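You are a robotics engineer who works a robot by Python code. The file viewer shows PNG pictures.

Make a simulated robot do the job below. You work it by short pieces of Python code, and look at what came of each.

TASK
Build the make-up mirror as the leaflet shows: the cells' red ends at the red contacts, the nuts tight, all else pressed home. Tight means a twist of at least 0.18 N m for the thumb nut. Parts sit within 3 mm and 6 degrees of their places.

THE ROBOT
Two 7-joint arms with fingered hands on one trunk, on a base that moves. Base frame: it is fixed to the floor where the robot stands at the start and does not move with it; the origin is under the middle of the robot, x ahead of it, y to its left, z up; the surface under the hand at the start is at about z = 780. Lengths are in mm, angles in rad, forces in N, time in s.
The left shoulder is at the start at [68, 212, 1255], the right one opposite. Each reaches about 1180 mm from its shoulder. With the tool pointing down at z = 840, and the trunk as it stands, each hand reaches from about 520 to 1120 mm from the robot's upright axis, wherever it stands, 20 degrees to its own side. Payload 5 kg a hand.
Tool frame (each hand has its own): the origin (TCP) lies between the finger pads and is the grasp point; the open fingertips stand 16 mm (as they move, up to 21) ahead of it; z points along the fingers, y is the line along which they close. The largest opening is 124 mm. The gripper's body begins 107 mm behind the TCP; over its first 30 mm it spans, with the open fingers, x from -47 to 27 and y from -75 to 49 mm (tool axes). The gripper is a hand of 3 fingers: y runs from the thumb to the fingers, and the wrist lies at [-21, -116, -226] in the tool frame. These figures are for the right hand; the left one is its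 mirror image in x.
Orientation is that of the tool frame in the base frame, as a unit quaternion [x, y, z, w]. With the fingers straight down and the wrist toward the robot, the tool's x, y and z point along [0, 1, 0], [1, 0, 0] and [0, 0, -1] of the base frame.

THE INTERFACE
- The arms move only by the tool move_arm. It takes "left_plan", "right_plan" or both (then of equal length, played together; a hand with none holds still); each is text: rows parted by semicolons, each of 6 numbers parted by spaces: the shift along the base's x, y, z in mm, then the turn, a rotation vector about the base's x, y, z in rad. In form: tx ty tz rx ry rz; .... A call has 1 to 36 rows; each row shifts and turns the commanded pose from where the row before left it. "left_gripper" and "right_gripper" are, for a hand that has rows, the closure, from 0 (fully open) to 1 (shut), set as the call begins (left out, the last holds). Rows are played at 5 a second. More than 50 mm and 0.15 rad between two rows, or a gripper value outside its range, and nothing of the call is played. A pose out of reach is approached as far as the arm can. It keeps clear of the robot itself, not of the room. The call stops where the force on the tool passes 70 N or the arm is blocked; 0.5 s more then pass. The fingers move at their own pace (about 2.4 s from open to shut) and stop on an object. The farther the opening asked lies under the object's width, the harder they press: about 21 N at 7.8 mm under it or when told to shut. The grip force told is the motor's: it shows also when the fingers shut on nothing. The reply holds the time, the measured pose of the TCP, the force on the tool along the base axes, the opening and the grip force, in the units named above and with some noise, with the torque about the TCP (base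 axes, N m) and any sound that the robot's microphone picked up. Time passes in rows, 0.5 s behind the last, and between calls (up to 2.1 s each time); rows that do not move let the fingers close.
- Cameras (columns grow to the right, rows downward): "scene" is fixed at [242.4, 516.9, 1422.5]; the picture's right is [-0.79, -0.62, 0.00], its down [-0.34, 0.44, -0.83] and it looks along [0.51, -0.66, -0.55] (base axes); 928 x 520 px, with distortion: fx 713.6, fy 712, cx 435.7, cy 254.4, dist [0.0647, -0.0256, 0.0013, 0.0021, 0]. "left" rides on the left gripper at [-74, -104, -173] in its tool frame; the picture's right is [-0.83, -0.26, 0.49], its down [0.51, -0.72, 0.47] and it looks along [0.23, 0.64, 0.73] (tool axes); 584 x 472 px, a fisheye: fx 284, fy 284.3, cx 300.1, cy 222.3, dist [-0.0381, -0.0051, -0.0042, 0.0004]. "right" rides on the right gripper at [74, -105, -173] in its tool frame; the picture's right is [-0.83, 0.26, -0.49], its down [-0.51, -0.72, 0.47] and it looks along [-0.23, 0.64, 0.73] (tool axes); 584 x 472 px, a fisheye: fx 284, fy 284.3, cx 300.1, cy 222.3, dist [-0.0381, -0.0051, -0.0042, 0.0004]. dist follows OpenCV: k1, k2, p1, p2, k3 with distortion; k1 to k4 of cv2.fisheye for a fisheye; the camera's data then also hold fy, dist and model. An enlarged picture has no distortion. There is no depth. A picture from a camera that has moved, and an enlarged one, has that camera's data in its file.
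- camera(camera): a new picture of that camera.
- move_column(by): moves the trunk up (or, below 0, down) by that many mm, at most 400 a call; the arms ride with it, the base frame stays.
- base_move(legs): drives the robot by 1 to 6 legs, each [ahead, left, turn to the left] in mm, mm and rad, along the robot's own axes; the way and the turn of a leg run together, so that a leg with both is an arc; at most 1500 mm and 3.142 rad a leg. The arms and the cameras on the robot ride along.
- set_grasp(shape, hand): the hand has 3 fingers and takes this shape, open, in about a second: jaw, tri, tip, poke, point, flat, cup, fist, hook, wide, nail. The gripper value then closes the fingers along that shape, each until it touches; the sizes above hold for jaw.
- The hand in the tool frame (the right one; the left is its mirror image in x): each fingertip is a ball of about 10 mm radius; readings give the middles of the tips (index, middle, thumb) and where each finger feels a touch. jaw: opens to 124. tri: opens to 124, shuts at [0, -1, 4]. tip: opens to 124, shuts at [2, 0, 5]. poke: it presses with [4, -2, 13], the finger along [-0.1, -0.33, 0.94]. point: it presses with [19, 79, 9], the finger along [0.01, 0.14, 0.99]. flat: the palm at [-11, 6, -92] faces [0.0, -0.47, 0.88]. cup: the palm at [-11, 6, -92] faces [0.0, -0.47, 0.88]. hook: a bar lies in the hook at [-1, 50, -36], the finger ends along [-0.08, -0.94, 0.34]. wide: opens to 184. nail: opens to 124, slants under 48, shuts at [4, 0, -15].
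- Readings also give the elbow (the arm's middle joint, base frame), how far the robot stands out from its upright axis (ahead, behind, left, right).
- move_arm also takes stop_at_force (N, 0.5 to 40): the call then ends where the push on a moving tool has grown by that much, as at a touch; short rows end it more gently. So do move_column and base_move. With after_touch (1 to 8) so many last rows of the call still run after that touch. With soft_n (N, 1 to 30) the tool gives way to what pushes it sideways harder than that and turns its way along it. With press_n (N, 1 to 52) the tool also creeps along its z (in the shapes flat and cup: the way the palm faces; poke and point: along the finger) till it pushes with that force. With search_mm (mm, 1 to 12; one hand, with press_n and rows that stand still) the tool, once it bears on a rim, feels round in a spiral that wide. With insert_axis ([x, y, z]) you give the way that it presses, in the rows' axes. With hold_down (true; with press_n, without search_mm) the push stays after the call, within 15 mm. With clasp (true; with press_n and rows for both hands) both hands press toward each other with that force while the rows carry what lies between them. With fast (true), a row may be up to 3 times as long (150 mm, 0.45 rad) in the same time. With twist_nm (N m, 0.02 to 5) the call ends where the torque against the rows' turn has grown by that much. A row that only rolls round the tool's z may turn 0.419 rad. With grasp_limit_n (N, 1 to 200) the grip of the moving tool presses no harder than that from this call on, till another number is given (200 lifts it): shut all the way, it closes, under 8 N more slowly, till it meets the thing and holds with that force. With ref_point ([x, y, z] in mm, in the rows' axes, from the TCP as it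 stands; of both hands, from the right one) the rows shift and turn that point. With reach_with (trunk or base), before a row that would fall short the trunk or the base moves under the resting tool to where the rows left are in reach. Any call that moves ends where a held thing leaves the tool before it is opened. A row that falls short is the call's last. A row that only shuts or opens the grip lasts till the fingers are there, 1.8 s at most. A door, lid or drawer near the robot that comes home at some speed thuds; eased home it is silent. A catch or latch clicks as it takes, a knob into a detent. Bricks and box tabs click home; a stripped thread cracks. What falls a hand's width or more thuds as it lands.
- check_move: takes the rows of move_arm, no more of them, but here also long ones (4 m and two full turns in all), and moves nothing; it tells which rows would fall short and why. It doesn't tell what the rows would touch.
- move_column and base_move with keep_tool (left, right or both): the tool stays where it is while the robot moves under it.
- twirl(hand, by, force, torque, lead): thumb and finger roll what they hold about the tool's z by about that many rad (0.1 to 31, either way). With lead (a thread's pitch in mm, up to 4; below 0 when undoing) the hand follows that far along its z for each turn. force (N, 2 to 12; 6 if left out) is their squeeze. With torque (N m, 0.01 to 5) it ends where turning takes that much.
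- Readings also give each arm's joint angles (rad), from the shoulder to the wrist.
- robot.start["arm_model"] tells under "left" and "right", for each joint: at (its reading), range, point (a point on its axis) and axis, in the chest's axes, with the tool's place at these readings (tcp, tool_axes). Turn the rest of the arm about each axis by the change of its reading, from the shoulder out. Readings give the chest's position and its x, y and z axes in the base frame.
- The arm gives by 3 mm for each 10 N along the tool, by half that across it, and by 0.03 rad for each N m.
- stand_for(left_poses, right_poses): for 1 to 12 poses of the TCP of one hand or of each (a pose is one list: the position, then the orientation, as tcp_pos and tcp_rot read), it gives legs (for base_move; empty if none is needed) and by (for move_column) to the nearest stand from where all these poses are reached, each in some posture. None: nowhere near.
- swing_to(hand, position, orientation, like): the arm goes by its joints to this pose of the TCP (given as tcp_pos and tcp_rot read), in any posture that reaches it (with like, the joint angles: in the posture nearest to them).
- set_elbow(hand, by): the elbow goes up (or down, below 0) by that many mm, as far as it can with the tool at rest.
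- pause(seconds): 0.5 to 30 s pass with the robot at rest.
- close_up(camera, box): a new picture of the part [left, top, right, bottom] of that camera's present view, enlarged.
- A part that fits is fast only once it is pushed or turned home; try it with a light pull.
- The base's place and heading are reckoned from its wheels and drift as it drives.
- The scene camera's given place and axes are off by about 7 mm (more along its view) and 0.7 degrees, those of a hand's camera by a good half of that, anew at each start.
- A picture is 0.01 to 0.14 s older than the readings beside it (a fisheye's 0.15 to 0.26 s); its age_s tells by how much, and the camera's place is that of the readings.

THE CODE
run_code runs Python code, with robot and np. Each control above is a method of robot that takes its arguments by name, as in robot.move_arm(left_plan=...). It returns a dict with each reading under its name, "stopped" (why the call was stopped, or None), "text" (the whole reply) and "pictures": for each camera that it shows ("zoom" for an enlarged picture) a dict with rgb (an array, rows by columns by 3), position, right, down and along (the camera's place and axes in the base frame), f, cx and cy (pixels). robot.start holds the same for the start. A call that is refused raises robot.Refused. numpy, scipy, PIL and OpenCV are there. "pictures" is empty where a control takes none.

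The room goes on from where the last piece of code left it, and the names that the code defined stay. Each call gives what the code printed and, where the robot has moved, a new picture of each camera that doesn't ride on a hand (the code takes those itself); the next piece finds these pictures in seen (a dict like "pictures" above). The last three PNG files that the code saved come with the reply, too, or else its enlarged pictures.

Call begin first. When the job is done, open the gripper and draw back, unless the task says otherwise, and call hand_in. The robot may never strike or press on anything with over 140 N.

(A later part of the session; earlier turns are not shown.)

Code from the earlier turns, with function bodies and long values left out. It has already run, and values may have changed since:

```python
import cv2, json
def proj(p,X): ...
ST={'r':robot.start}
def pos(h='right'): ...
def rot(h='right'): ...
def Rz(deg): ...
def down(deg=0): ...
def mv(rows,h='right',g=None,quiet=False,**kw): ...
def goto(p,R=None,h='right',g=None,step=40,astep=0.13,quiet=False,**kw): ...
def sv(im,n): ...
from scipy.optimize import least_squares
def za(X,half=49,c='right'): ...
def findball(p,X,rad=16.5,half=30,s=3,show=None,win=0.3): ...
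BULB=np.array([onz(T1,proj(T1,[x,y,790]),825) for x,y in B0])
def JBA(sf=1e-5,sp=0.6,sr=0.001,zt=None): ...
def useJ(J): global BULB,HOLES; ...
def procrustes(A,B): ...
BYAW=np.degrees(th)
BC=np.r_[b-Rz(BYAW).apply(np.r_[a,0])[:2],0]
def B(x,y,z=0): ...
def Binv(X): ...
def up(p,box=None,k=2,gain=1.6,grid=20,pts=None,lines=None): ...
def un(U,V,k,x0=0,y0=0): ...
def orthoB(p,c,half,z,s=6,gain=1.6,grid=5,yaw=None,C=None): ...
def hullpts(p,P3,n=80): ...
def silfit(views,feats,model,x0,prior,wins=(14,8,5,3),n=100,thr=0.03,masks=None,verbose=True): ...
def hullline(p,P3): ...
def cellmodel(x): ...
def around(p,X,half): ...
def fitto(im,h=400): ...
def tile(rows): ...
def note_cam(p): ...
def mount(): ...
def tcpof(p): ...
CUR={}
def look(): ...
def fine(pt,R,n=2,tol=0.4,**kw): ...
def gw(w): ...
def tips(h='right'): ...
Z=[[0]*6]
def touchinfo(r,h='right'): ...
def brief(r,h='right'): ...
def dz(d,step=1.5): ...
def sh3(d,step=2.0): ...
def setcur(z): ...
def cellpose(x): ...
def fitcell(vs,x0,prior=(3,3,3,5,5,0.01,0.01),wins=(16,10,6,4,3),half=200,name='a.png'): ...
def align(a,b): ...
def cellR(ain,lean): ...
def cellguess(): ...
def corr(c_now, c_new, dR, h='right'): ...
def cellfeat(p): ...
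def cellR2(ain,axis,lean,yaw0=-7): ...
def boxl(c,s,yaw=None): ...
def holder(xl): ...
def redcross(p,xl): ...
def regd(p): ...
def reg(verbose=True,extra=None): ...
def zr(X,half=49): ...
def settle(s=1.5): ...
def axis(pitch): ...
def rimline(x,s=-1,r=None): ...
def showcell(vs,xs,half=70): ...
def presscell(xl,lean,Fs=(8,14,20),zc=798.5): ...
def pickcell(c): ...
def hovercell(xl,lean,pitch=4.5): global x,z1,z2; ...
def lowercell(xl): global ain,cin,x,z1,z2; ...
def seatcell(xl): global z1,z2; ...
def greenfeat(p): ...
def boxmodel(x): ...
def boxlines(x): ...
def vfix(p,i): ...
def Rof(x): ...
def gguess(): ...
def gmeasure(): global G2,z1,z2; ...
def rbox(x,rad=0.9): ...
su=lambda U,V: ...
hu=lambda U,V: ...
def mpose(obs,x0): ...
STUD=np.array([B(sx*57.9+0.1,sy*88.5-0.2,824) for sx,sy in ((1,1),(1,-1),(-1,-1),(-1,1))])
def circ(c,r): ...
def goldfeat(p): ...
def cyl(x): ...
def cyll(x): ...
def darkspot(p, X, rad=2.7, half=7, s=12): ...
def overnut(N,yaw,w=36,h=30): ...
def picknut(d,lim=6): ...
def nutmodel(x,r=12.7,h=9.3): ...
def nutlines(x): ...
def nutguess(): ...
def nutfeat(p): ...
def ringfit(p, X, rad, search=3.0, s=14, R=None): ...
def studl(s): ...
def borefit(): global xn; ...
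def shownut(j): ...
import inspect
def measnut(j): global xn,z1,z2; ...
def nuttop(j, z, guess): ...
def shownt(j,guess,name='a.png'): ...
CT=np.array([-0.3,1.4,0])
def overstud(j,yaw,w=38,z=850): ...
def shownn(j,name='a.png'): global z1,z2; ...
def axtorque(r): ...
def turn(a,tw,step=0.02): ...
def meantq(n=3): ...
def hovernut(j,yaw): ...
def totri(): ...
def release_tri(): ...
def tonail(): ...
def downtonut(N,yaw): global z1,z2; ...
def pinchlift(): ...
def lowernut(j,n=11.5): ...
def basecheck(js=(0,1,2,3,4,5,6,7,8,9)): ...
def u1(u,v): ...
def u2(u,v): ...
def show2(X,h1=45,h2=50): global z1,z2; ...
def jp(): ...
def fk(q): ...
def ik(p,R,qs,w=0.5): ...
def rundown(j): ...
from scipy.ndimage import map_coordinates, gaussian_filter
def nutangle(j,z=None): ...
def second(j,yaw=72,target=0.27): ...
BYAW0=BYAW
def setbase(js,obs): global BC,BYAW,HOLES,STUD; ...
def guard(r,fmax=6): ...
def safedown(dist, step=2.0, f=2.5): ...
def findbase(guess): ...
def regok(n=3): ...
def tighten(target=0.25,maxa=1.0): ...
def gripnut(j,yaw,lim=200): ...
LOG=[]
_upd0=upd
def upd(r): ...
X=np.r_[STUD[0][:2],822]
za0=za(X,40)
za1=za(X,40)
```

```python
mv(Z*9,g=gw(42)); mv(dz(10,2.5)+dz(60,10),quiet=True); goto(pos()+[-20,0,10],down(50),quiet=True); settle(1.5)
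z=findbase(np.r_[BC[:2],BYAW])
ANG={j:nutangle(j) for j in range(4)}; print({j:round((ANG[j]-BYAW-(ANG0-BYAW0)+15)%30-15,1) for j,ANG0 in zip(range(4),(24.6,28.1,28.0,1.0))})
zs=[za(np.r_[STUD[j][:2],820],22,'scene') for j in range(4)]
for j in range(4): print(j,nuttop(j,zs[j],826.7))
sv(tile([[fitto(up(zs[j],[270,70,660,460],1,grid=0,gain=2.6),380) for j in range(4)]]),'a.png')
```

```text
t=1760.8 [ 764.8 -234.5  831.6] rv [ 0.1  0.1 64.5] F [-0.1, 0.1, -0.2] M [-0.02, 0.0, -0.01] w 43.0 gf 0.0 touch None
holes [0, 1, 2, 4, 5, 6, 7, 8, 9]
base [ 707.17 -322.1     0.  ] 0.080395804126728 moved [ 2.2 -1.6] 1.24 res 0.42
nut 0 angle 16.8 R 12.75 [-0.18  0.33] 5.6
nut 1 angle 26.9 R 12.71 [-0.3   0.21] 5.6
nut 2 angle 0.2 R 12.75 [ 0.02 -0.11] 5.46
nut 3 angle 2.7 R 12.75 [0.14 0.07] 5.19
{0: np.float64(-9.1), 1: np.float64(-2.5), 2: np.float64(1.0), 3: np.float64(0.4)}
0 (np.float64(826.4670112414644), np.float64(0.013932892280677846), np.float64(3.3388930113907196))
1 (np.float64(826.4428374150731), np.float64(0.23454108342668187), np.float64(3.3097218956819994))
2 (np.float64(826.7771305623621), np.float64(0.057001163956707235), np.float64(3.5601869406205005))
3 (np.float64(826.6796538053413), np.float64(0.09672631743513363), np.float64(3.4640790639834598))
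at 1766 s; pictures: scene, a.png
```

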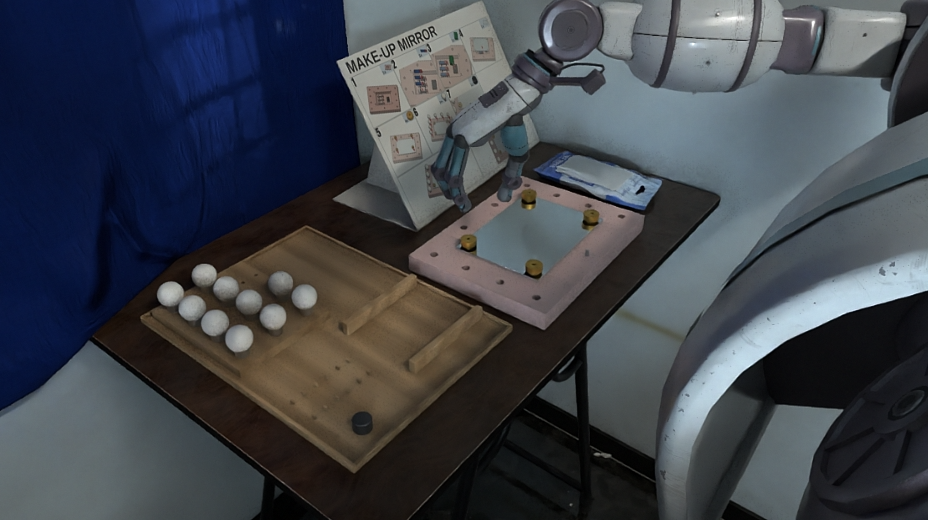

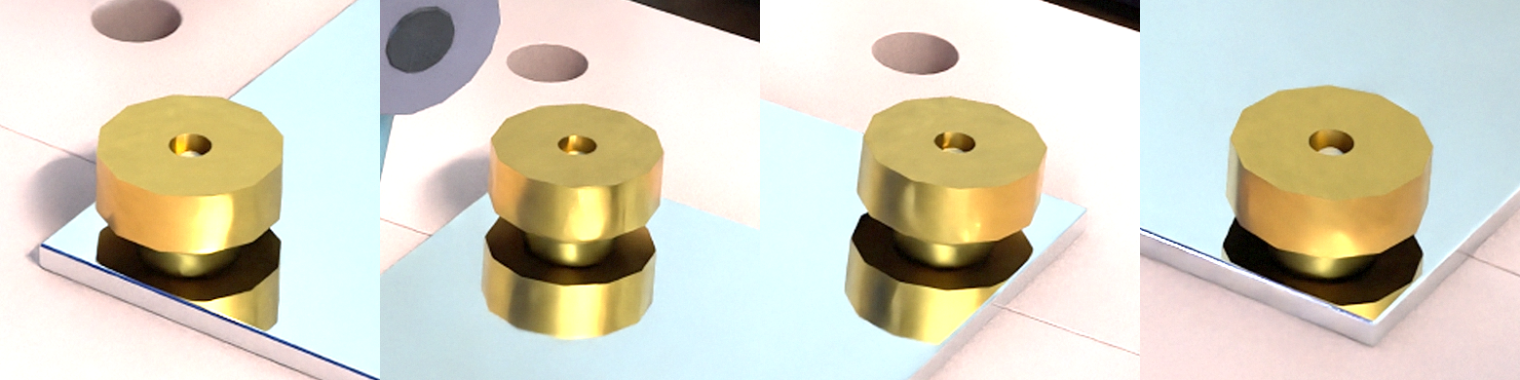

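```python
def tonut(j,yaw):
    Rg=down(yaw)
    P=np.r_[STUD[j][:2],850]-Rg.apply(CT)-[-0.3,1.6,0]
    guard(goto(P+[0,0,30],Rg,step=20,quiet=True)); guard(goto(P,Rg,step=10,quiet=True)); settle(2)
    regok(); d=np.r_[STUD[j][:2],0]-(CUR['p']+CUR['R'].apply(CT)); d[2]=0; print('d',d,'true z',CUR['p'][2]); assert np.linalg.norm(d)<5
    guard(mv(sh3(d+[0,0,837-CUR['p'][2]],2.5)+Z*2,quiet=True),3.5)
    hit=safedown(7.0,step=1.4)
    if hit: mv(dz(0.8,0.4)+Z*2,quiet=True)
    settle(1)
    for k in range(3):
        if ST['r'].get('right_touch') or ST['r']['right_ft_force'][2]>1.5: mv(dz(0.7,0.35)+Z*2,quiet=True); settle(0.7)
    regok(); e=CUR['R'].inv().apply(np.r_[STUD[j][:2],826.8]-CUR['p']); print('nut in tool',e)
    d=CUR['R'].apply(np.r_[e[:2]-CT[:2],0]); d[2]=0
    assert np.linalg.norm(d)<3 and e[2]<7.3
    guard(mv(sh3(0.8*d,1)+Z*2,quiet=True),2.8)
mv(Z*5,g=gw(38),grasp_limit_n=200,quiet=True)
tonut(3,70)
for w in (24,20.5,17,13.5):
    r=guard(mv(Z*6,g=gw(w)),7); print(w,tips().tolist())
```

```text
reg [3, 4] [-0.01  1.89 -0.12] [ 0.01  0.   -0.  ] rms 0.03
d [1.31 2.48 0.  ] true z 849.147373478062
t=1776.2 [ 650.3 -235.7  832.2] rv [-0.2  0.3 69.6] F [-0.5, 0.2, 5.2] M [-0.16, 0.09, 0.0] w 37.6 gf 0.0 touch None
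reg [3, 4, 5] [ 1.87  2.2  -0.6 ] [-0.   -0.01  0.02] rms 0.09
nut in tool [ 0.61 -0.36  4.21]
t=1781.0 [ 648.3 -235.7  831.3] rv [-0.1  0.1 69.7] F [0.7, 0.2, 0.7] M [-0.02, 0.04, 0.0] w 22.6 gf 0.1 touch None
24 [[13.5, 20.8, 5.2], [-12.0, 22.2, 5.0], [-0.2, -22.8, 4.3]]
t=1782.4 [ 648.6 -237.1  832.2] rv [-0.1  0.1 69.6] F [2.1, 0.4, 1.6] M [-0.04, 0.01, 0.0] w 19.5 gf 0.2 touch None
20.5 [[13.5, 20.1, 4.9], [-12.3, 21.7, 4.9], [0.2, -21.3, 4.5]]
t=1784.0 [ 649.1 -236.4  831.7] rv [-0.1  0.1 69.7] F [4.1, 1.1, 2.1] M [0.04, 0.03, -0.04] w 15.7 gf 0.0 touch None
17 [[13.5, 19.5, 6.2], [-13.7, 19.5, 5.4], [0.0, -20.2, 4.1]]
t=1785.4 [ 648.7 -235.4  831.8] rv [-0.1  0.3 69.9] F [-0.4, 0.3, 0.1] M [0.0, -0.02, 0.02] w 12.3 gf 0.8 touch [[8.7, 10.2, 4.8], [-9.2, 13.1, 4.9], None]
13.5 [[12.2, 13.3, 5.3], [-13.0, 17.3, 4.6], [-0.2, -15.5, 3.6]]
at 1785 s; pictures: scene
```

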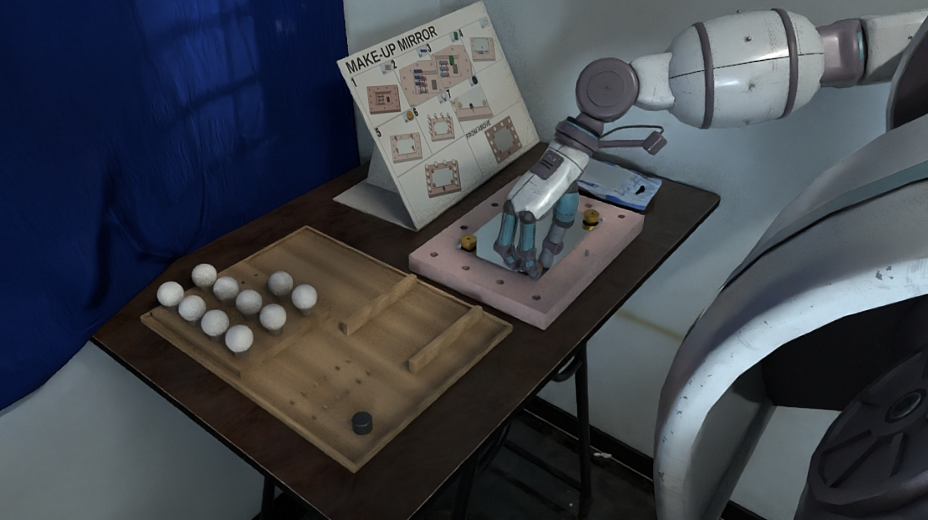

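```python
mv(Z*8,g=gw(52)); mv(dz(10,2.5)+dz(50,10),quiet=True)
def vtest(j,yaw,ang=0.3):
    Rg=down(yaw); CH=np.array([-0.3,10,0]); P=np.r_[STUD[j][:2],850]-Rg.apply(CH)-[-0.6,0,0]
    guard(goto(P+[0,0,40],Rg,quiet=True)); guard(goto(P,Rg,step=10,quiet=True)); settle(2); regok()
    d=np.r_[STUD[j][:2],0]-(CUR['p']+CUR['R'].apply(CH)); d[2]=0; print(d); assert np.linalg.norm(d)<6
    guard(mv(sh3(d+[0,0,837-CUR['p'][2]],2.5)+Z*2,quiet=True),3.5)
    if safedown(5.6,step=1.4): mv(dz(1.0,0.5)+Z*2,quiet=True)
    u=-rot().apply([0,1,0])*[1,1,0]
    for k in range(12):
        r=mv(sh3(u*(3 if k<2 else 1.2),0.6)+Z*2,quiet=True)
        if -np.dot(r['right_ft_force'],u)>6: break
    brief(r)
    for k in range(4):
        c=rot().apply([-0.3,18.5,5]); r=guard(mv([[0,0,0,0,0,-ang/20]]*5,ref_point=c.tolist(),quiet=True),11)
        rs=[upd(robot.pause(seconds=0.6)) for _ in range(4)]; F=np.mean([r['right_ft_force'] for r in rs],0); M=np.mean([r['right_moment'] for r in rs],0)
        print('torque %.3f'%(M-np.cross(c/1000,F))[2],F.round(1),rs[-1].get('right_touch'))
    u=-rot().apply([0,1,0])*[1,1,0]; mv(sh3(-u*8,1.5)+Z*2,quiet=True); mv(dz(10,2.5)+dz(60,10),quiet=True); goto(pos()+[-20,0,10],down(50),quiet=True); settle(1.5)
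    findbase(np.r_[BC[:2],BYAW]); a=nutangle(j); print('turned',round((a-ANG[j]+15)%30-15,1)); ANG[j]=a
vtest(0,-12); sv(np.zeros((4,4,3),np.uint8),'a.png')
```

```text
t=1787.9 [ 648.7 -235.4  831.5] rv [-0.1  0.3 69.9] F [-1.4, -0.2, -0.7] M [0.0, 0.02, -0.04] w 50.9 gf 0.1 touch None
reg [0, 1, 2, 3, 9] [-0.61 -0.28 -0.44] [ 0.03 -0.01 -0.04] rms 0.17
[1.53 1.62 0.  ]
t=1800.9 [ 755.3 -227.7  832.8] rv [  0.2   0.3 -12. ] F [0.3, -0.3, 0.5] M [0.0, 0.01, 0.01] w 50.9 gf 0.2 touch None
t=1810.9 [ 744.1 -226.7  831.6] rv [  0.2   0.1 -12.1] F [8.0, -1.3, -1.3] M [0.0, -0.03, 0.01] w 53.5 gf 0.0 touch [[7.7, 31.4, 4.6], [-7.6, 33.1, 5.5], None]
torque 0.051 [ 8.5  0.2 -0.1] [[7.1, 31.7, 5.9], [-8.7, 31.9, 4.4], None]
torque 0.043 [7.7 1.2 0.2] [[6.5, 31.5, 4.8], [-8.5, 31.9, 4.9], None]
torque 0.098 [ 9.   2.  -1.8] [[6.4, 30.9, 4.6], [-9.0, 31.5, 5.0], None]
torque 0.098 [ 8.3  1.4 -0.8] [[6.9, 31.2, 5.0], [-8.7, 31.6, 5.6], None]
holes [0, 1, 2, 4, 5, 7, 8, 9]
base [ 706.76 -322.04    0.  ] 0.22503495686955002 moved [ 1.8 -1.5] 1.39 res 0.24
nut 0 angle 13.6 R 12.76 [-0.2   0.34] 5.35
turned -3.1
at 1835 s; pictures: scene
```

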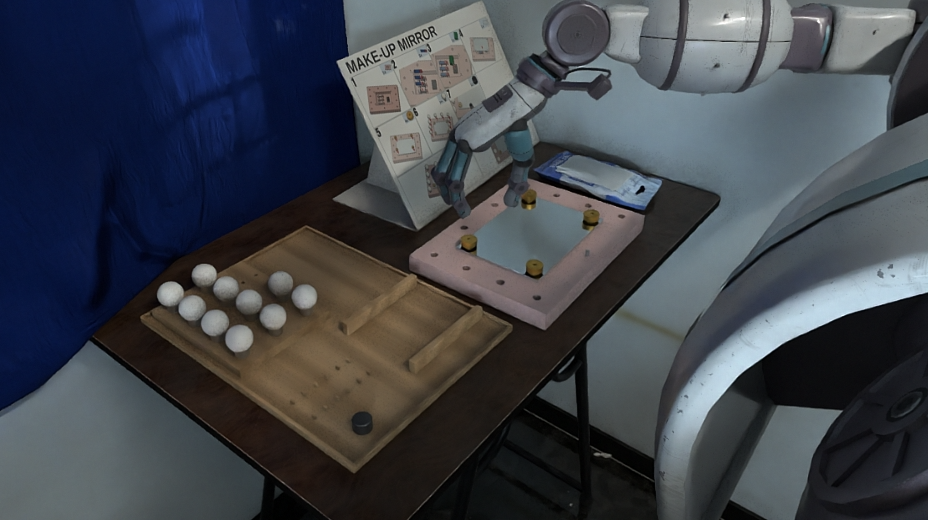

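```python
ANG[3]=nutangle(3); vtest(3,25); sv(np.zeros((4,4,3),np.uint8),'a.png')
```

```text
nut 3 angle 16.3 R 12.73 [0.12 0.09] 5.47
reg [2, 3, 7, 8, 9] [ 1.29  0.39 -0.4 ] [-0.02  0.    0.05] rms 0.16
[-1.96 -0.75  0.  ]
t=1844.0 [ 637.9 -237.1  831. ] rv [-0.1  0.1 24.8] F [0.1, -0.2, 0.3] M [0.01, -0.01, 0.01] w 52.1 gf 0.0 touch None
t=1856.8 [ 627.7 -245.   832.7] rv [ 0.2  0.2 25.2] F [6.2, 5.0, -1.6] M [0.0, -0.02, 0.09] w 53.2 gf 0.1 touch [[9.2, 33.4, 4.8], [-10.4, 32.7, 3.1], None]
torque 0.050 [ 6.4  3.8 -1.5] [[8.6, 31.7, 4.6], [-9.6, 33.0, 4.7], None]
torque 0.120 [6.4 7.2 0.5] [[9.2, 34.0, 4.6], [-9.2, 32.4, 5.9], None]
torque 0.030 [5.2 3.  0.8] [[9.5, 34.5, 5.4], [-9.3, 33.5, 4.4], None]
torque 0.025 [4.7 2.6 2.4] None
holes [0, 1, 2, 4, 5, 7]
base [ 706.54 -322.09    0.  ] 0.25661601214634033 moved [ 1.6 -1.6] 1.42 res 0.41
nut 3 angle 27.2 R 12.74 [0.06 0.02] 5.62
turned 10.9
at 1879 s; pictures: scene
```

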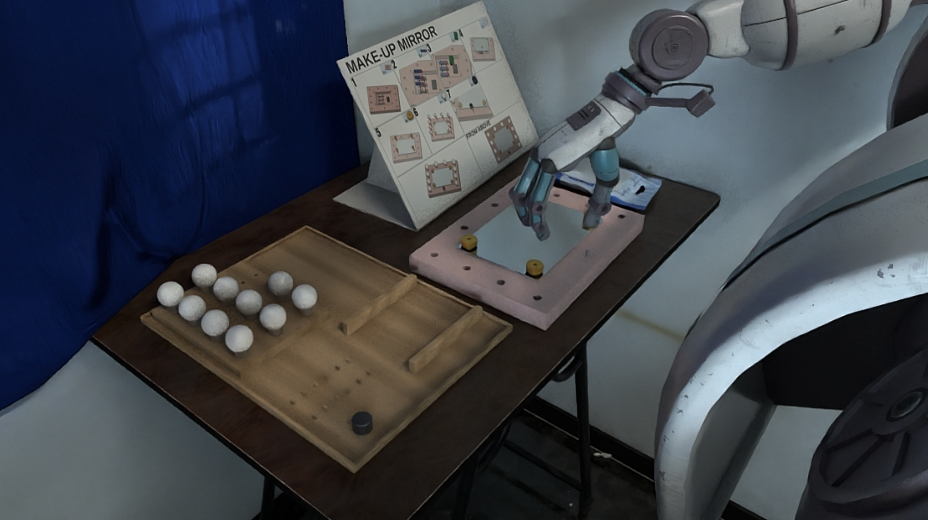

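```python
print(np.round(BULB,1))
Bb=np.array(BULB[8]); Rg=down(20)
goto([pos()[0],pos()[1],920],None,quiet=True); mv(Z*3,g=gw(50),quiet=True)
P=Bb+[0,0,4.0]-Rg.apply([-0.3,1.4,0])
guard(goto(P+[0,0,90],Rg,quiet=True)); guard(goto(P+[0,0,40],Rg,step=10,quiet=True)); settle(2)
z1=za(Bb,50); setcur(z1); z2=za(Bb,40,'scene'); a=findball(z1,Bb,17.25,25,4) if False else None
show2(Bb+[0,0,10],60,50)
```

```text
[[ 866.8  126.7  825.3]
 [ 916.5  125.3  825.3]
 [ 966.1  123.6  825.3]
 [1015.9  121.9  825.3]
 [ 864.8   71.9  825.3]
 [ 914.8   70.2  825.3]
 [ 964.4   68.7  825.3]
 [1014.4   67.   825.3]
 [ 863.    17.2  825.3]
 [ 912.6   15.5  825.3]]
at 1887 s; pictures: scene, a.png
```

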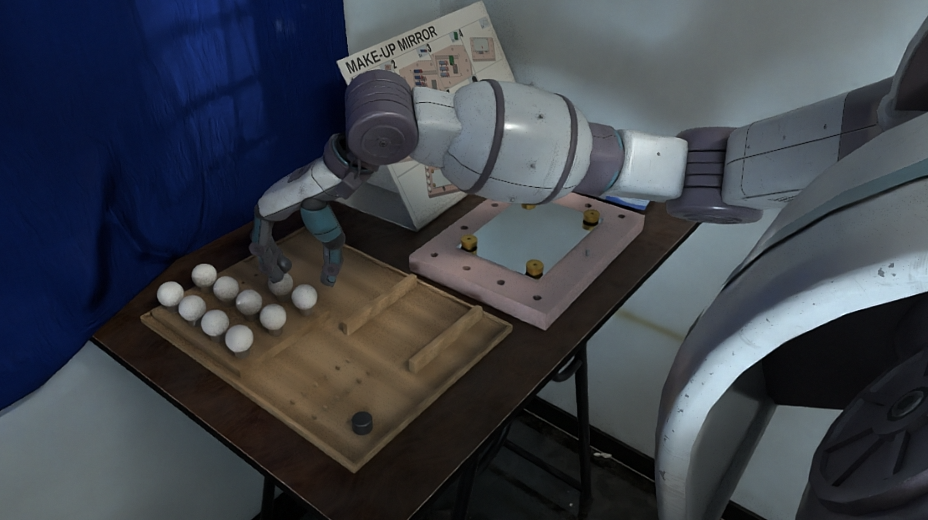

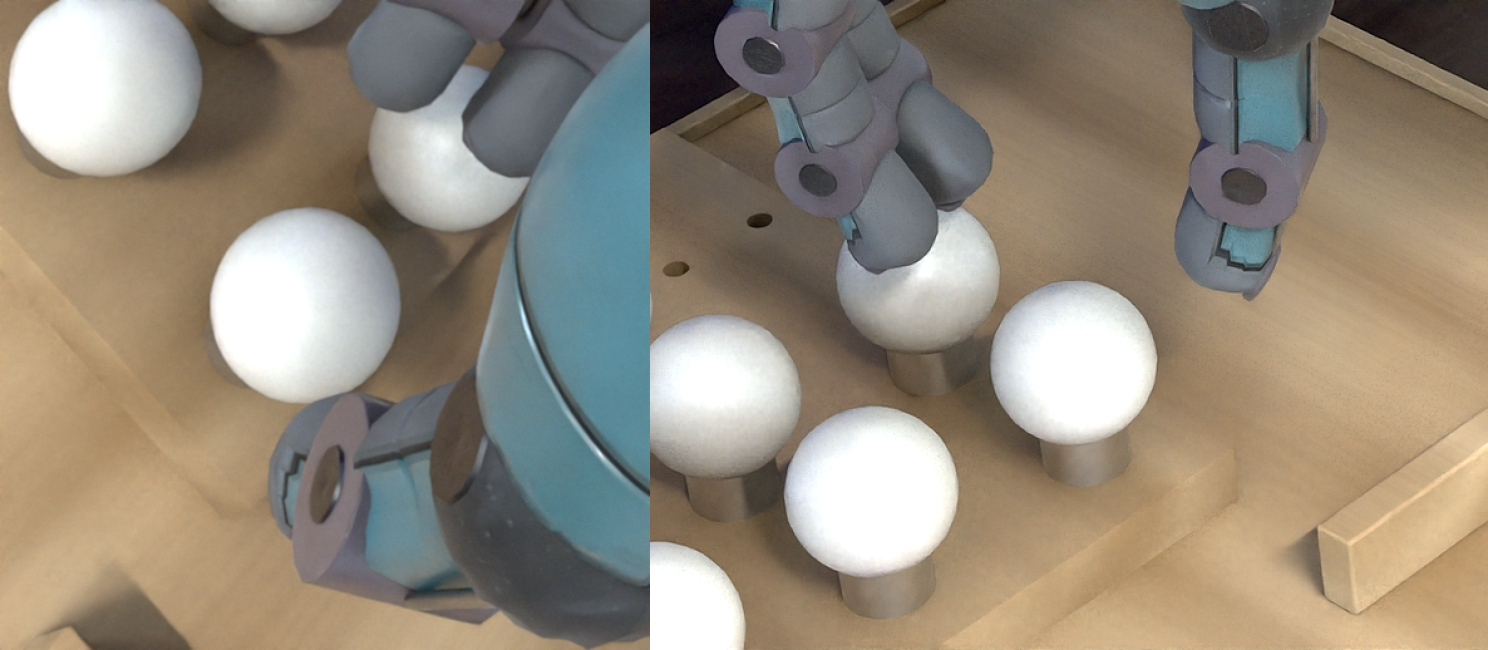

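```python
mv(dz(50,10),quiet=True); upd(robot.set_grasp(shape='tip',hand='right')); settle(1.5); mv(Z*10,g=gw(46),quiet=True); print(tips().tolist())
Rg=down(46); mid=tips()[[0,2]].mean(0); print(mid)
P=Bb-Rg.apply(mid)
guard(goto(P+[0,0,60],Rg,quiet=True)); guard(goto(P+[0,0,30],Rg,step=10,quiet=True)); settle(2)
z1=za(Bb,60); setcur(z1); a=findball(z1,Bb,17.25,28); print(a); d=a[0]-(CUR['p']+CUR['R'].apply(mid)); print(d); show2(Bb+[0,0,10],60,50)
```

```text
[[1.5, 32.7, 4.4], [-11.9, -4.5, -55.2], [-0.1, -33.8, 3.6]]
[ 0.7  -0.55  4.  ]
(array([861.77,  15.12, 824.33]), np.float64(17.23870985883769), np.float64(0.0831520725697601), 0.8739253878593445)
[  0.78   0.14 -29.71]
at 1899 s; pictures: scene, a.png
```

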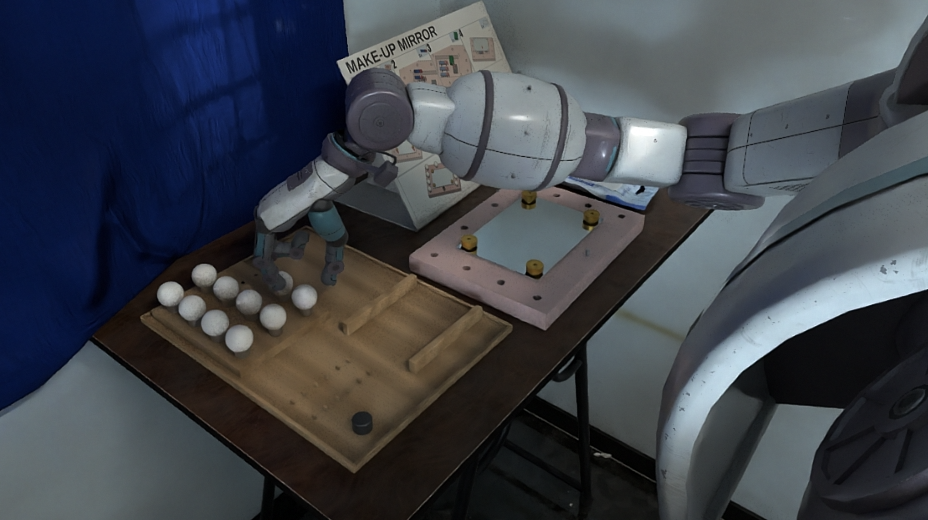

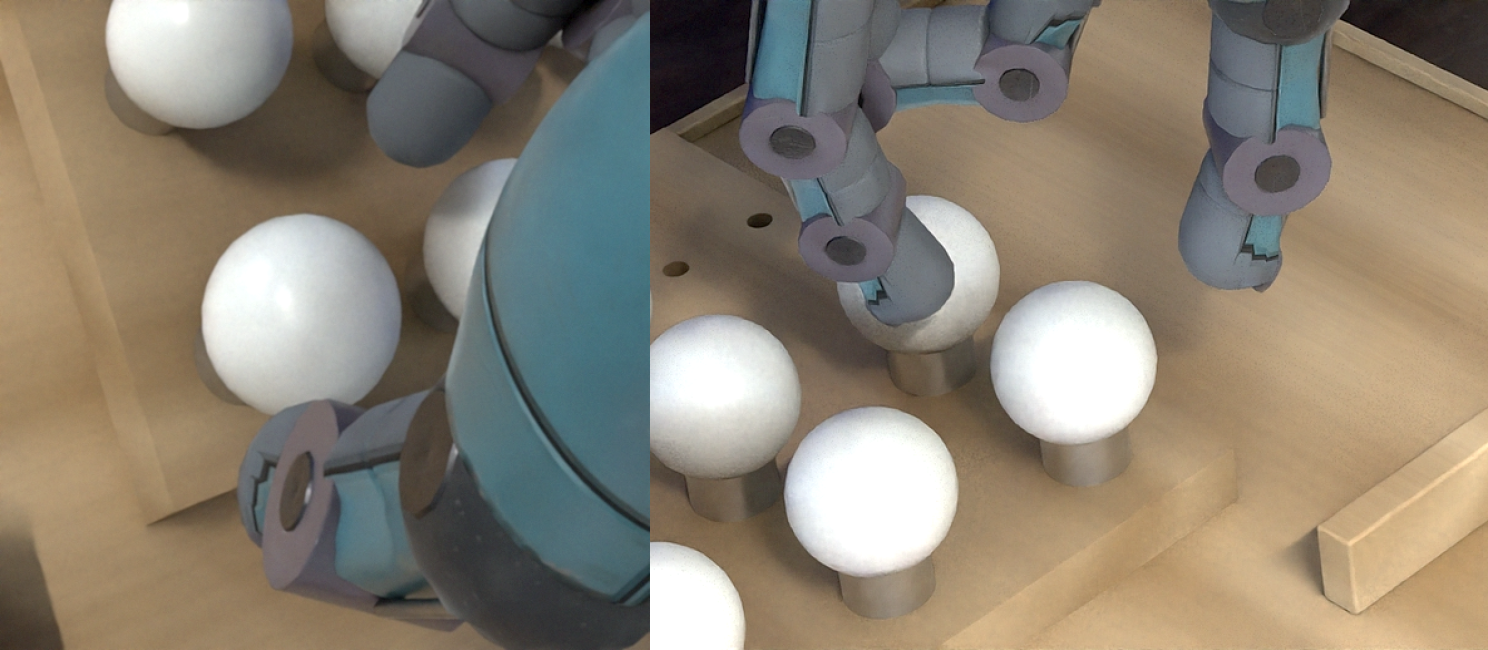

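```python
guard(mv(sh3([d[0],d[1],-15],3)+Z*2,quiet=True),3); r=mv(dz(d[2]+15,1.5),stop_at_force=2.5); guard(r,3)
r=mv(Z*10,g=1.0,grasp_limit_n=8); print(tips().tolist()); settle(2); brief(ST['r']); show2(Bb+[0,0,5],60,45)
```

```text
t=1902.9 [864.9  16.6 827.7] rv [ 0.2  0.  46. ] F [-0.4, -0.1, -0.5] M [-0.01, -0.05, -0.01] w 45.4 gf 0.1 touch None
t=1905.9 [865.   16.7 827.8] rv [ 0.2 -0.2 46. ] F [0.3, -0.3, 0.3] M [0.01, 0.01, 0.0] w 29.5 gf 7.6 touch [[1.9, 15.8, 2.9], None, [1.1, -17.9, 3.2]]
[[1.5, 21.9, 4.6], [-12.2, -3.1, -71.0], [0.2, -26.8, 2.4]]
t=1907.9 [865.   16.7 827.8] rv [ 0.2 -0.2 46. ] F [-0.5, -0.2, 0.7] M [0.01, -0.02, 0.0] w 29.5 gf 8.1 touch [[1.7, 16.0, 2.7], None, [0.7, -17.7, 3.3]]
at 1908 s; pictures: scene, a.png
```

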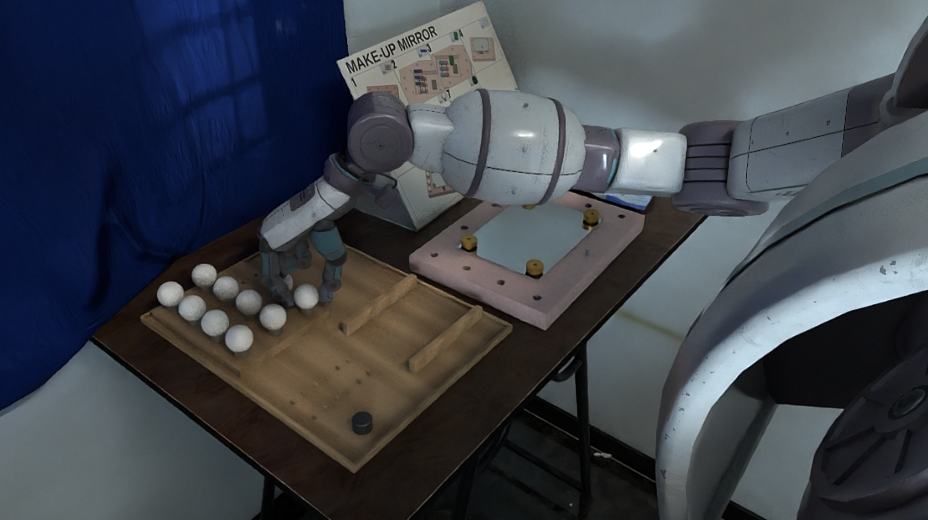

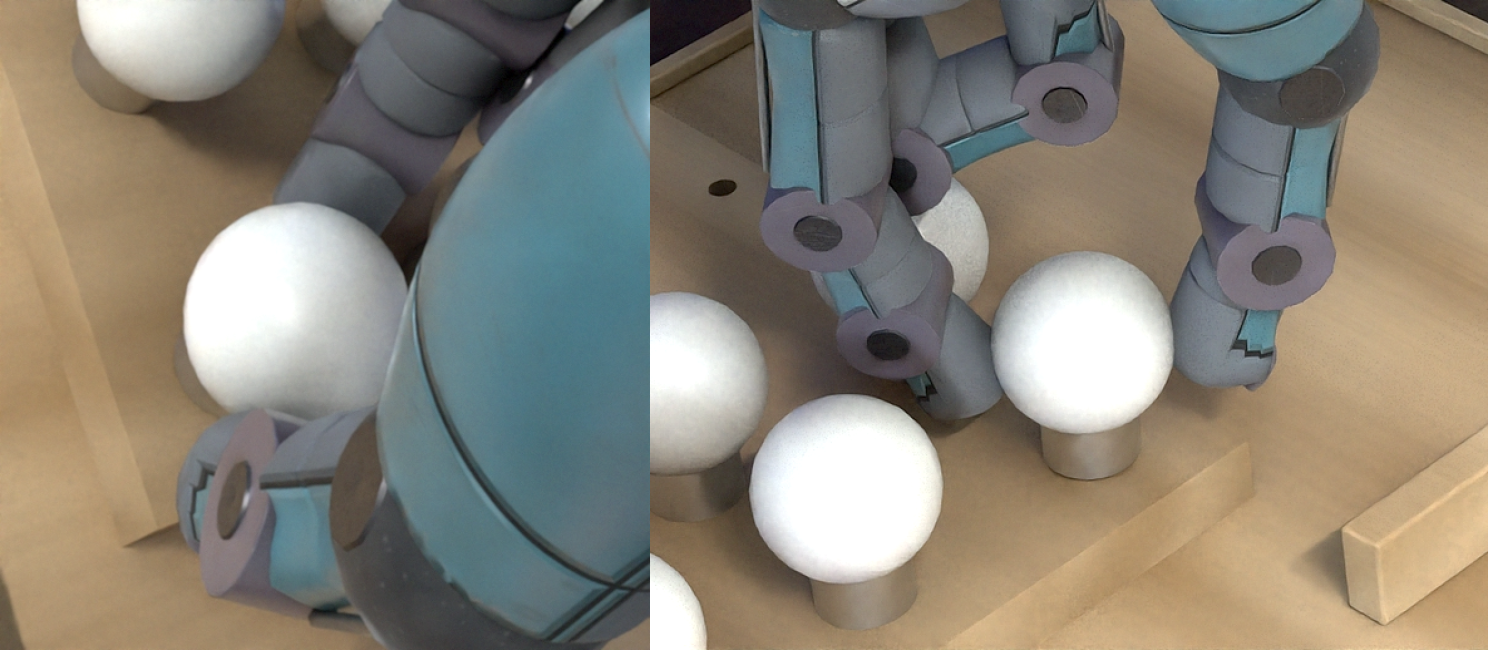

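```python
mv(Z*6,g=gw(46),quiet=True); guard(mv(dz(30,3)+dz(60,10),quiet=True)); settle(1)
import glob,os
fs=sorted(glob.glob('*zoom*.png')); print(len(fs),fs[:3],fs[-3:])
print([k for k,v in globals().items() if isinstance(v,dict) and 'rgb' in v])
```

```text
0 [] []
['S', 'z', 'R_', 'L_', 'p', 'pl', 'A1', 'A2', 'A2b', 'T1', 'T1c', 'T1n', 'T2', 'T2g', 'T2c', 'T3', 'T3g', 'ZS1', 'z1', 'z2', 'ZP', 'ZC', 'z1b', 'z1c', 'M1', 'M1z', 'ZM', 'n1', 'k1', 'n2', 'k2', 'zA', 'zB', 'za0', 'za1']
at 1915 s; pictures: scene
```

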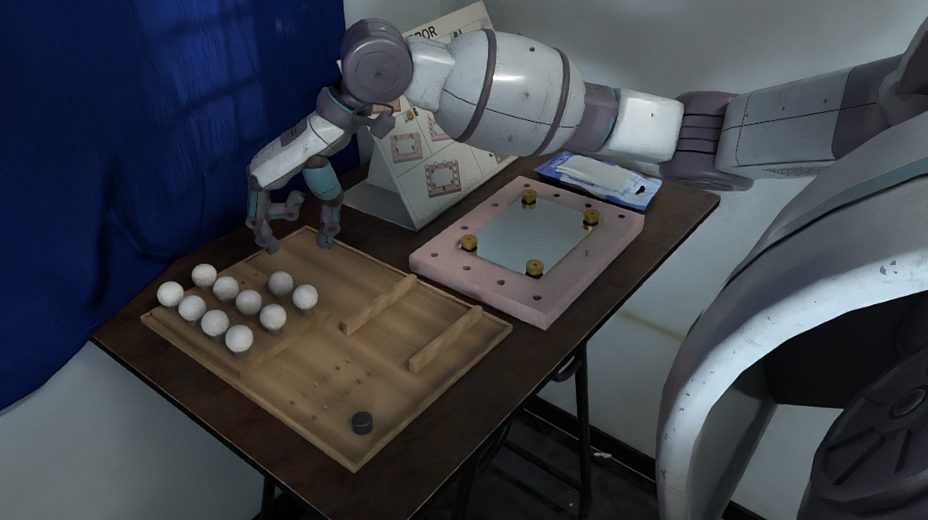

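```python
goto([780,-60,1000],down(60),quiet=True); settle(1.5)
def avgzoom(j,n=3):
    zz=[za(np.r_[STUD[j][:2],817],22,'scene') for _ in range(n)]; z=dict(zz[0]); z['f64']=np.mean([q['rgb'].astype(float) for q in zz],0); z['rgb']=z['f64'].round().astype(np.uint8); return z
def edgefit(z,j,ph,show=False):
    im=gaussian_filter(z['f64'],(0.7,0.7,0)); zm=812.9
    v=z['position'][:2]-STUD[j][:2]; a0=np.degrees(np.arctan2(v[1],v[0]))
    def ring(x,zz,lo,hi):
        A=x[2]+30*np.arange(-14,14); P=[];N=[]
        for a in A:
            m=(a+15-a0+180)%360-180
            if lo<=abs(m)<=hi and -180<=a+15-a0<180:
                V=np.c_[np.cos(np.radians([a,a+30])),np.sin(np.radians([a,a+30]))]*x[3]; t=np.linspace(0.12,0.88,14)[:,None]
                P.append(np.c_[V[0]*(1-t)+V[1]*t+STUD[j][:2]+x[:2],np.full(14,zz)])
        return np.vstack(P)
    def sets(x): return [ring(x,zm+x[4],0,180),ring(x,zm+x[5],22,62),ring(x,zm-x[5],0,62)]
    x=np.array([0,0,ph,12.75,13.7,4.6])
    for it,win in enumerate((7,4,2.5,2)):
        S_=sets(x); T=[]
        for P in S_:
            uv=proj(z,P); tg=np.gradient(uv.reshape(-1,14,2),axis=1).reshape(-1,2); n=np.c_[-tg[:,1],tg[:,0]]; n/=np.linalg.norm(n,axis=1)[:,None]
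            s=np.arange(-win-1,win+1.01,0.1); Q=uv[:,None]+s[None,:,None]*n[:,None]
            pr=np.stack([map_coordinates(im[...,k],[Q[...,1],Q[...,0]],order=3) for k in range(3)],-1); g=np.linalg.norm(np.gradient(pr,axis=1),axis=-1)*10; g[:,:10]=0; g[:,-10:]=0
            k=g.argmax(1); ok=(g.max(1)>2.0)&(k>10)&(k<len(s)-11); T.append((uv+s[k][:,None]*n,n,ok))
        xx=x.copy()
        def f(y):
            y=y.copy(); S2=sets(np.r_[y[:2],xx[2],y[3:]]); out=[]
            for P,(t,n,ok) in zip(S2,T):
                c=STUD[j][:2]+y[:2]; P=P.copy(); P[:,:2]=Rz(y[2]-xx[2]).apply(np.c_[P[:,:2]-c,np.zeros(len(P))])[:,:2]+c
                out.append((((proj(z,P)-t)*n).sum(1))[ok])
            return np.concatenate(out)
        o=least_squares(f,x,loss='cauchy',f_scale=0.4); x=o.x
    print(j,'c',x[:2].round(2),'ph %.1f R %.2f top %.3f gap %.3f'%(x[2]%30,x[3],x[4],x[5]),[int(t[2].sum()) for t in T],'med',np.median(np.abs(o.fun)).round(2))
    img=np.clip(cv2.resize(z['f64'][60:460,270:660],None,fx=2,fy=2,interpolation=cv2.INTER_CUBIC)*2.6,0,255).astype(np.uint8)
    for (t,n,ok),col in zip(T,[(255,0,0),(0,255,0),(0,255,255)]):
        for q in t[ok]: cv2.circle(img,(int((q[0]-270+.5)*2),int((q[1]-60+.5)*2)),1,col,-1)
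    return x,img
ZN=[avgzoom(j) for j in range(4)]; res=[edgefit(ZN[j],j,nutangle(j,ZN[j])) for j in range(4)]
sv(tile([[res[0][1],res[1][1]],[res[3][1],res[2][1]]]),'a.png')
```

```text
nut 0 angle 13.8 R 12.76 [-0.28  0.3 ] 5.3
0 c [-0.39  0.48] ph 13.7 R 12.75 top 13.944 gap 4.952 [156, 42, 22] med 0.12
nut 1 angle 27.3 R 12.74 [-0.4  0.2] 5.21
1 c [ 0.42 -1.27] ph 27.1 R 12.76 top 12.855 gap 3.867 [160, 28, 56] med 0.1
nut 2 angle 1.4 R 12.75 [-0.05 -0.17] 5.02
2 c [ 0.47 -1.35] ph 1.1 R 12.77 top 13.044 gap 4.048 [161, 42, 4] med 0.11
nut 3 angle 27.2 R 12.74 [0.01 0.04] 5.08
3 c [-0.06  0.17] ph 27.3 R 12.73 top 13.914 gap 4.923 [163, 28, 37] med 0.2
at 1918 s; pictures: scene, a.png
```

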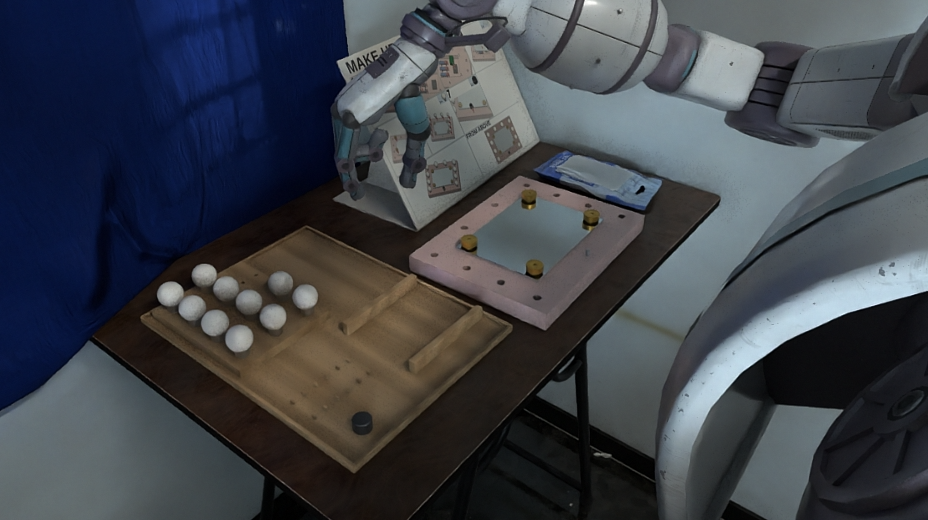

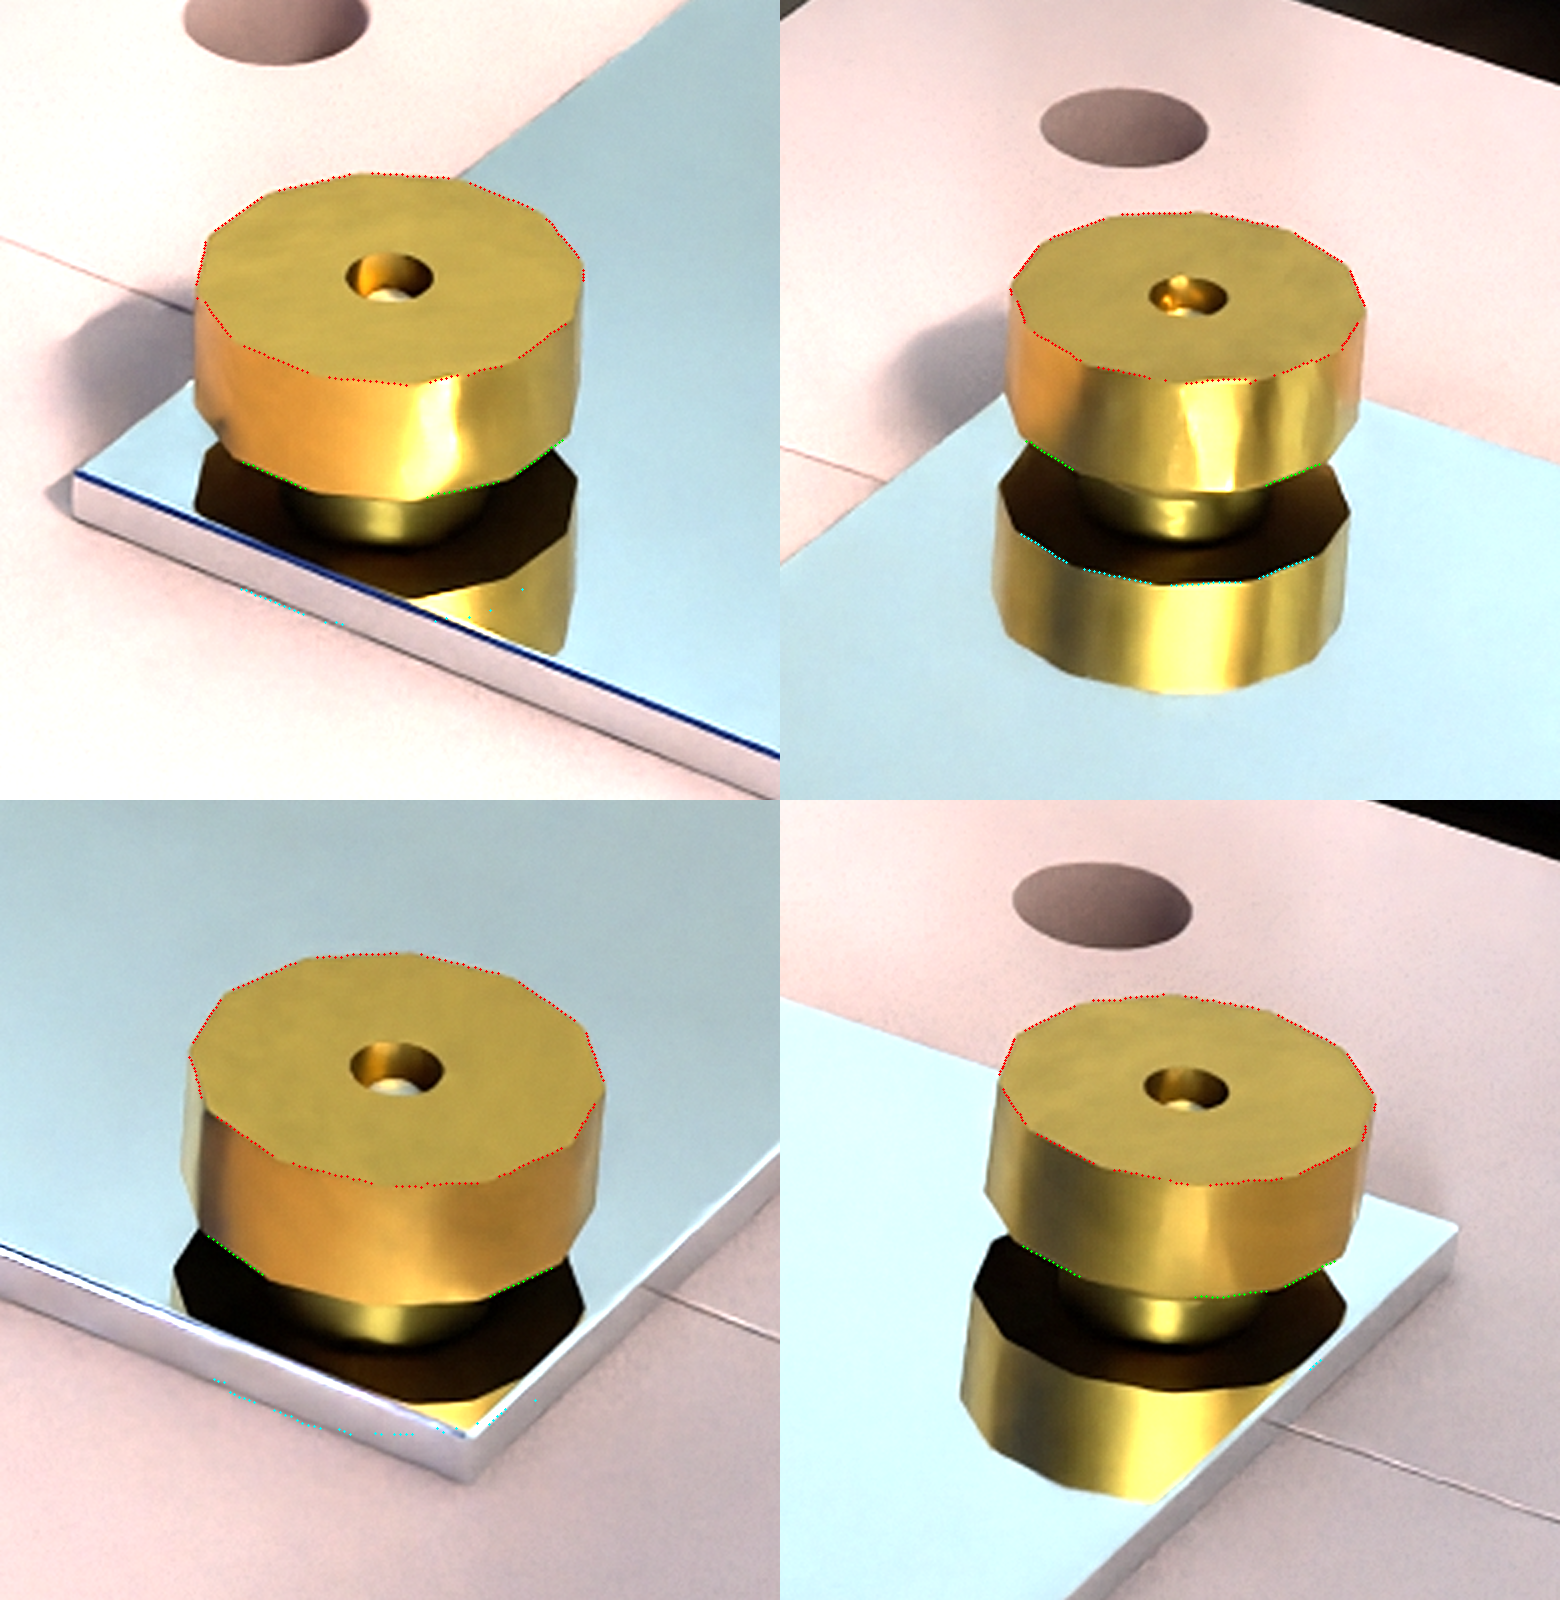

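```python
src=inspect.getsource(edgefit).replace("zm=812.9","zm=813.75").replace("x=np.array([0,0,ph,12.75,13.7,4.6])","x=np.array([0,0,ph,12.75,12.87,3.87])").replace("(7,4,2.5,2)","(3.5,2.5,2,1.6)")
src=src.replace("T.append((uv+s[k][:,None]*n,n,ok))","""
            if len(T)==2:
                L_=np.array([Binv(onz(z,q,zm)) for q in uv]); a_,b_=pr[:,0].sum(1),pr[:,-1].sum(1)
                ok&=(np.minimum(a_,b_)<0.5*np.maximum(a_,b_))&(np.minimum(pr[:,0,2],pr[:,-1,2])<20)&(np.maximum(pr[:,0,2],pr[:,-1,2])<0.72*np.maximum(pr[:,0,0],pr[:,-1,0]))
            T.append((uv+s[k][:,None]*n,n,ok))""").replace("ok=(g.max(1)>2.0)&(k>10)&(k<len(s)-11); ","ok=(g.max(1)>2.0)&(k>10)&(k<len(s)-11)")
exec(src)
res=[edgefit(ZN[j],j,nutangle(j,ZN[j])) for j in range(4)]
sv(tile([[res[0][1][150:750],res[1][1][150:750]],[res[3][1][150:750],res[2][1][150:750]]]),'a.png')
```

```text
nut 0 angle 13.8 R 12.76 [-0.28  0.3 ] 5.3
0 c [-0.21  0.23] ph 13.6 R 12.75 top 12.896 gap 3.899 [156, 42, 28] med 0.1
nut 1 angle 27.3 R 12.74 [-0.4  0.2] 5.21
1 c [-0.31  0.03] ph 27.0 R 12.75 top 12.838 gap 3.862 [159, 28, 56] med 0.1
nut 2 angle 1.4 R 12.75 [-0.05 -0.17] 5.02
2 c [ 0.05 -0.37] ph 1.1 R 12.75 top 12.819 gap 3.831 [162, 42, 45] med 0.1
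nut 3 angle 27.2 R 12.74 [0.01 0.04] 5.08
3 c [ 0.1  -0.13] ph 27.3 R 12.74 top 12.829 gap 3.833 [164, 28, 15] med 0.12
at 1918 s; pictures: a.png
```

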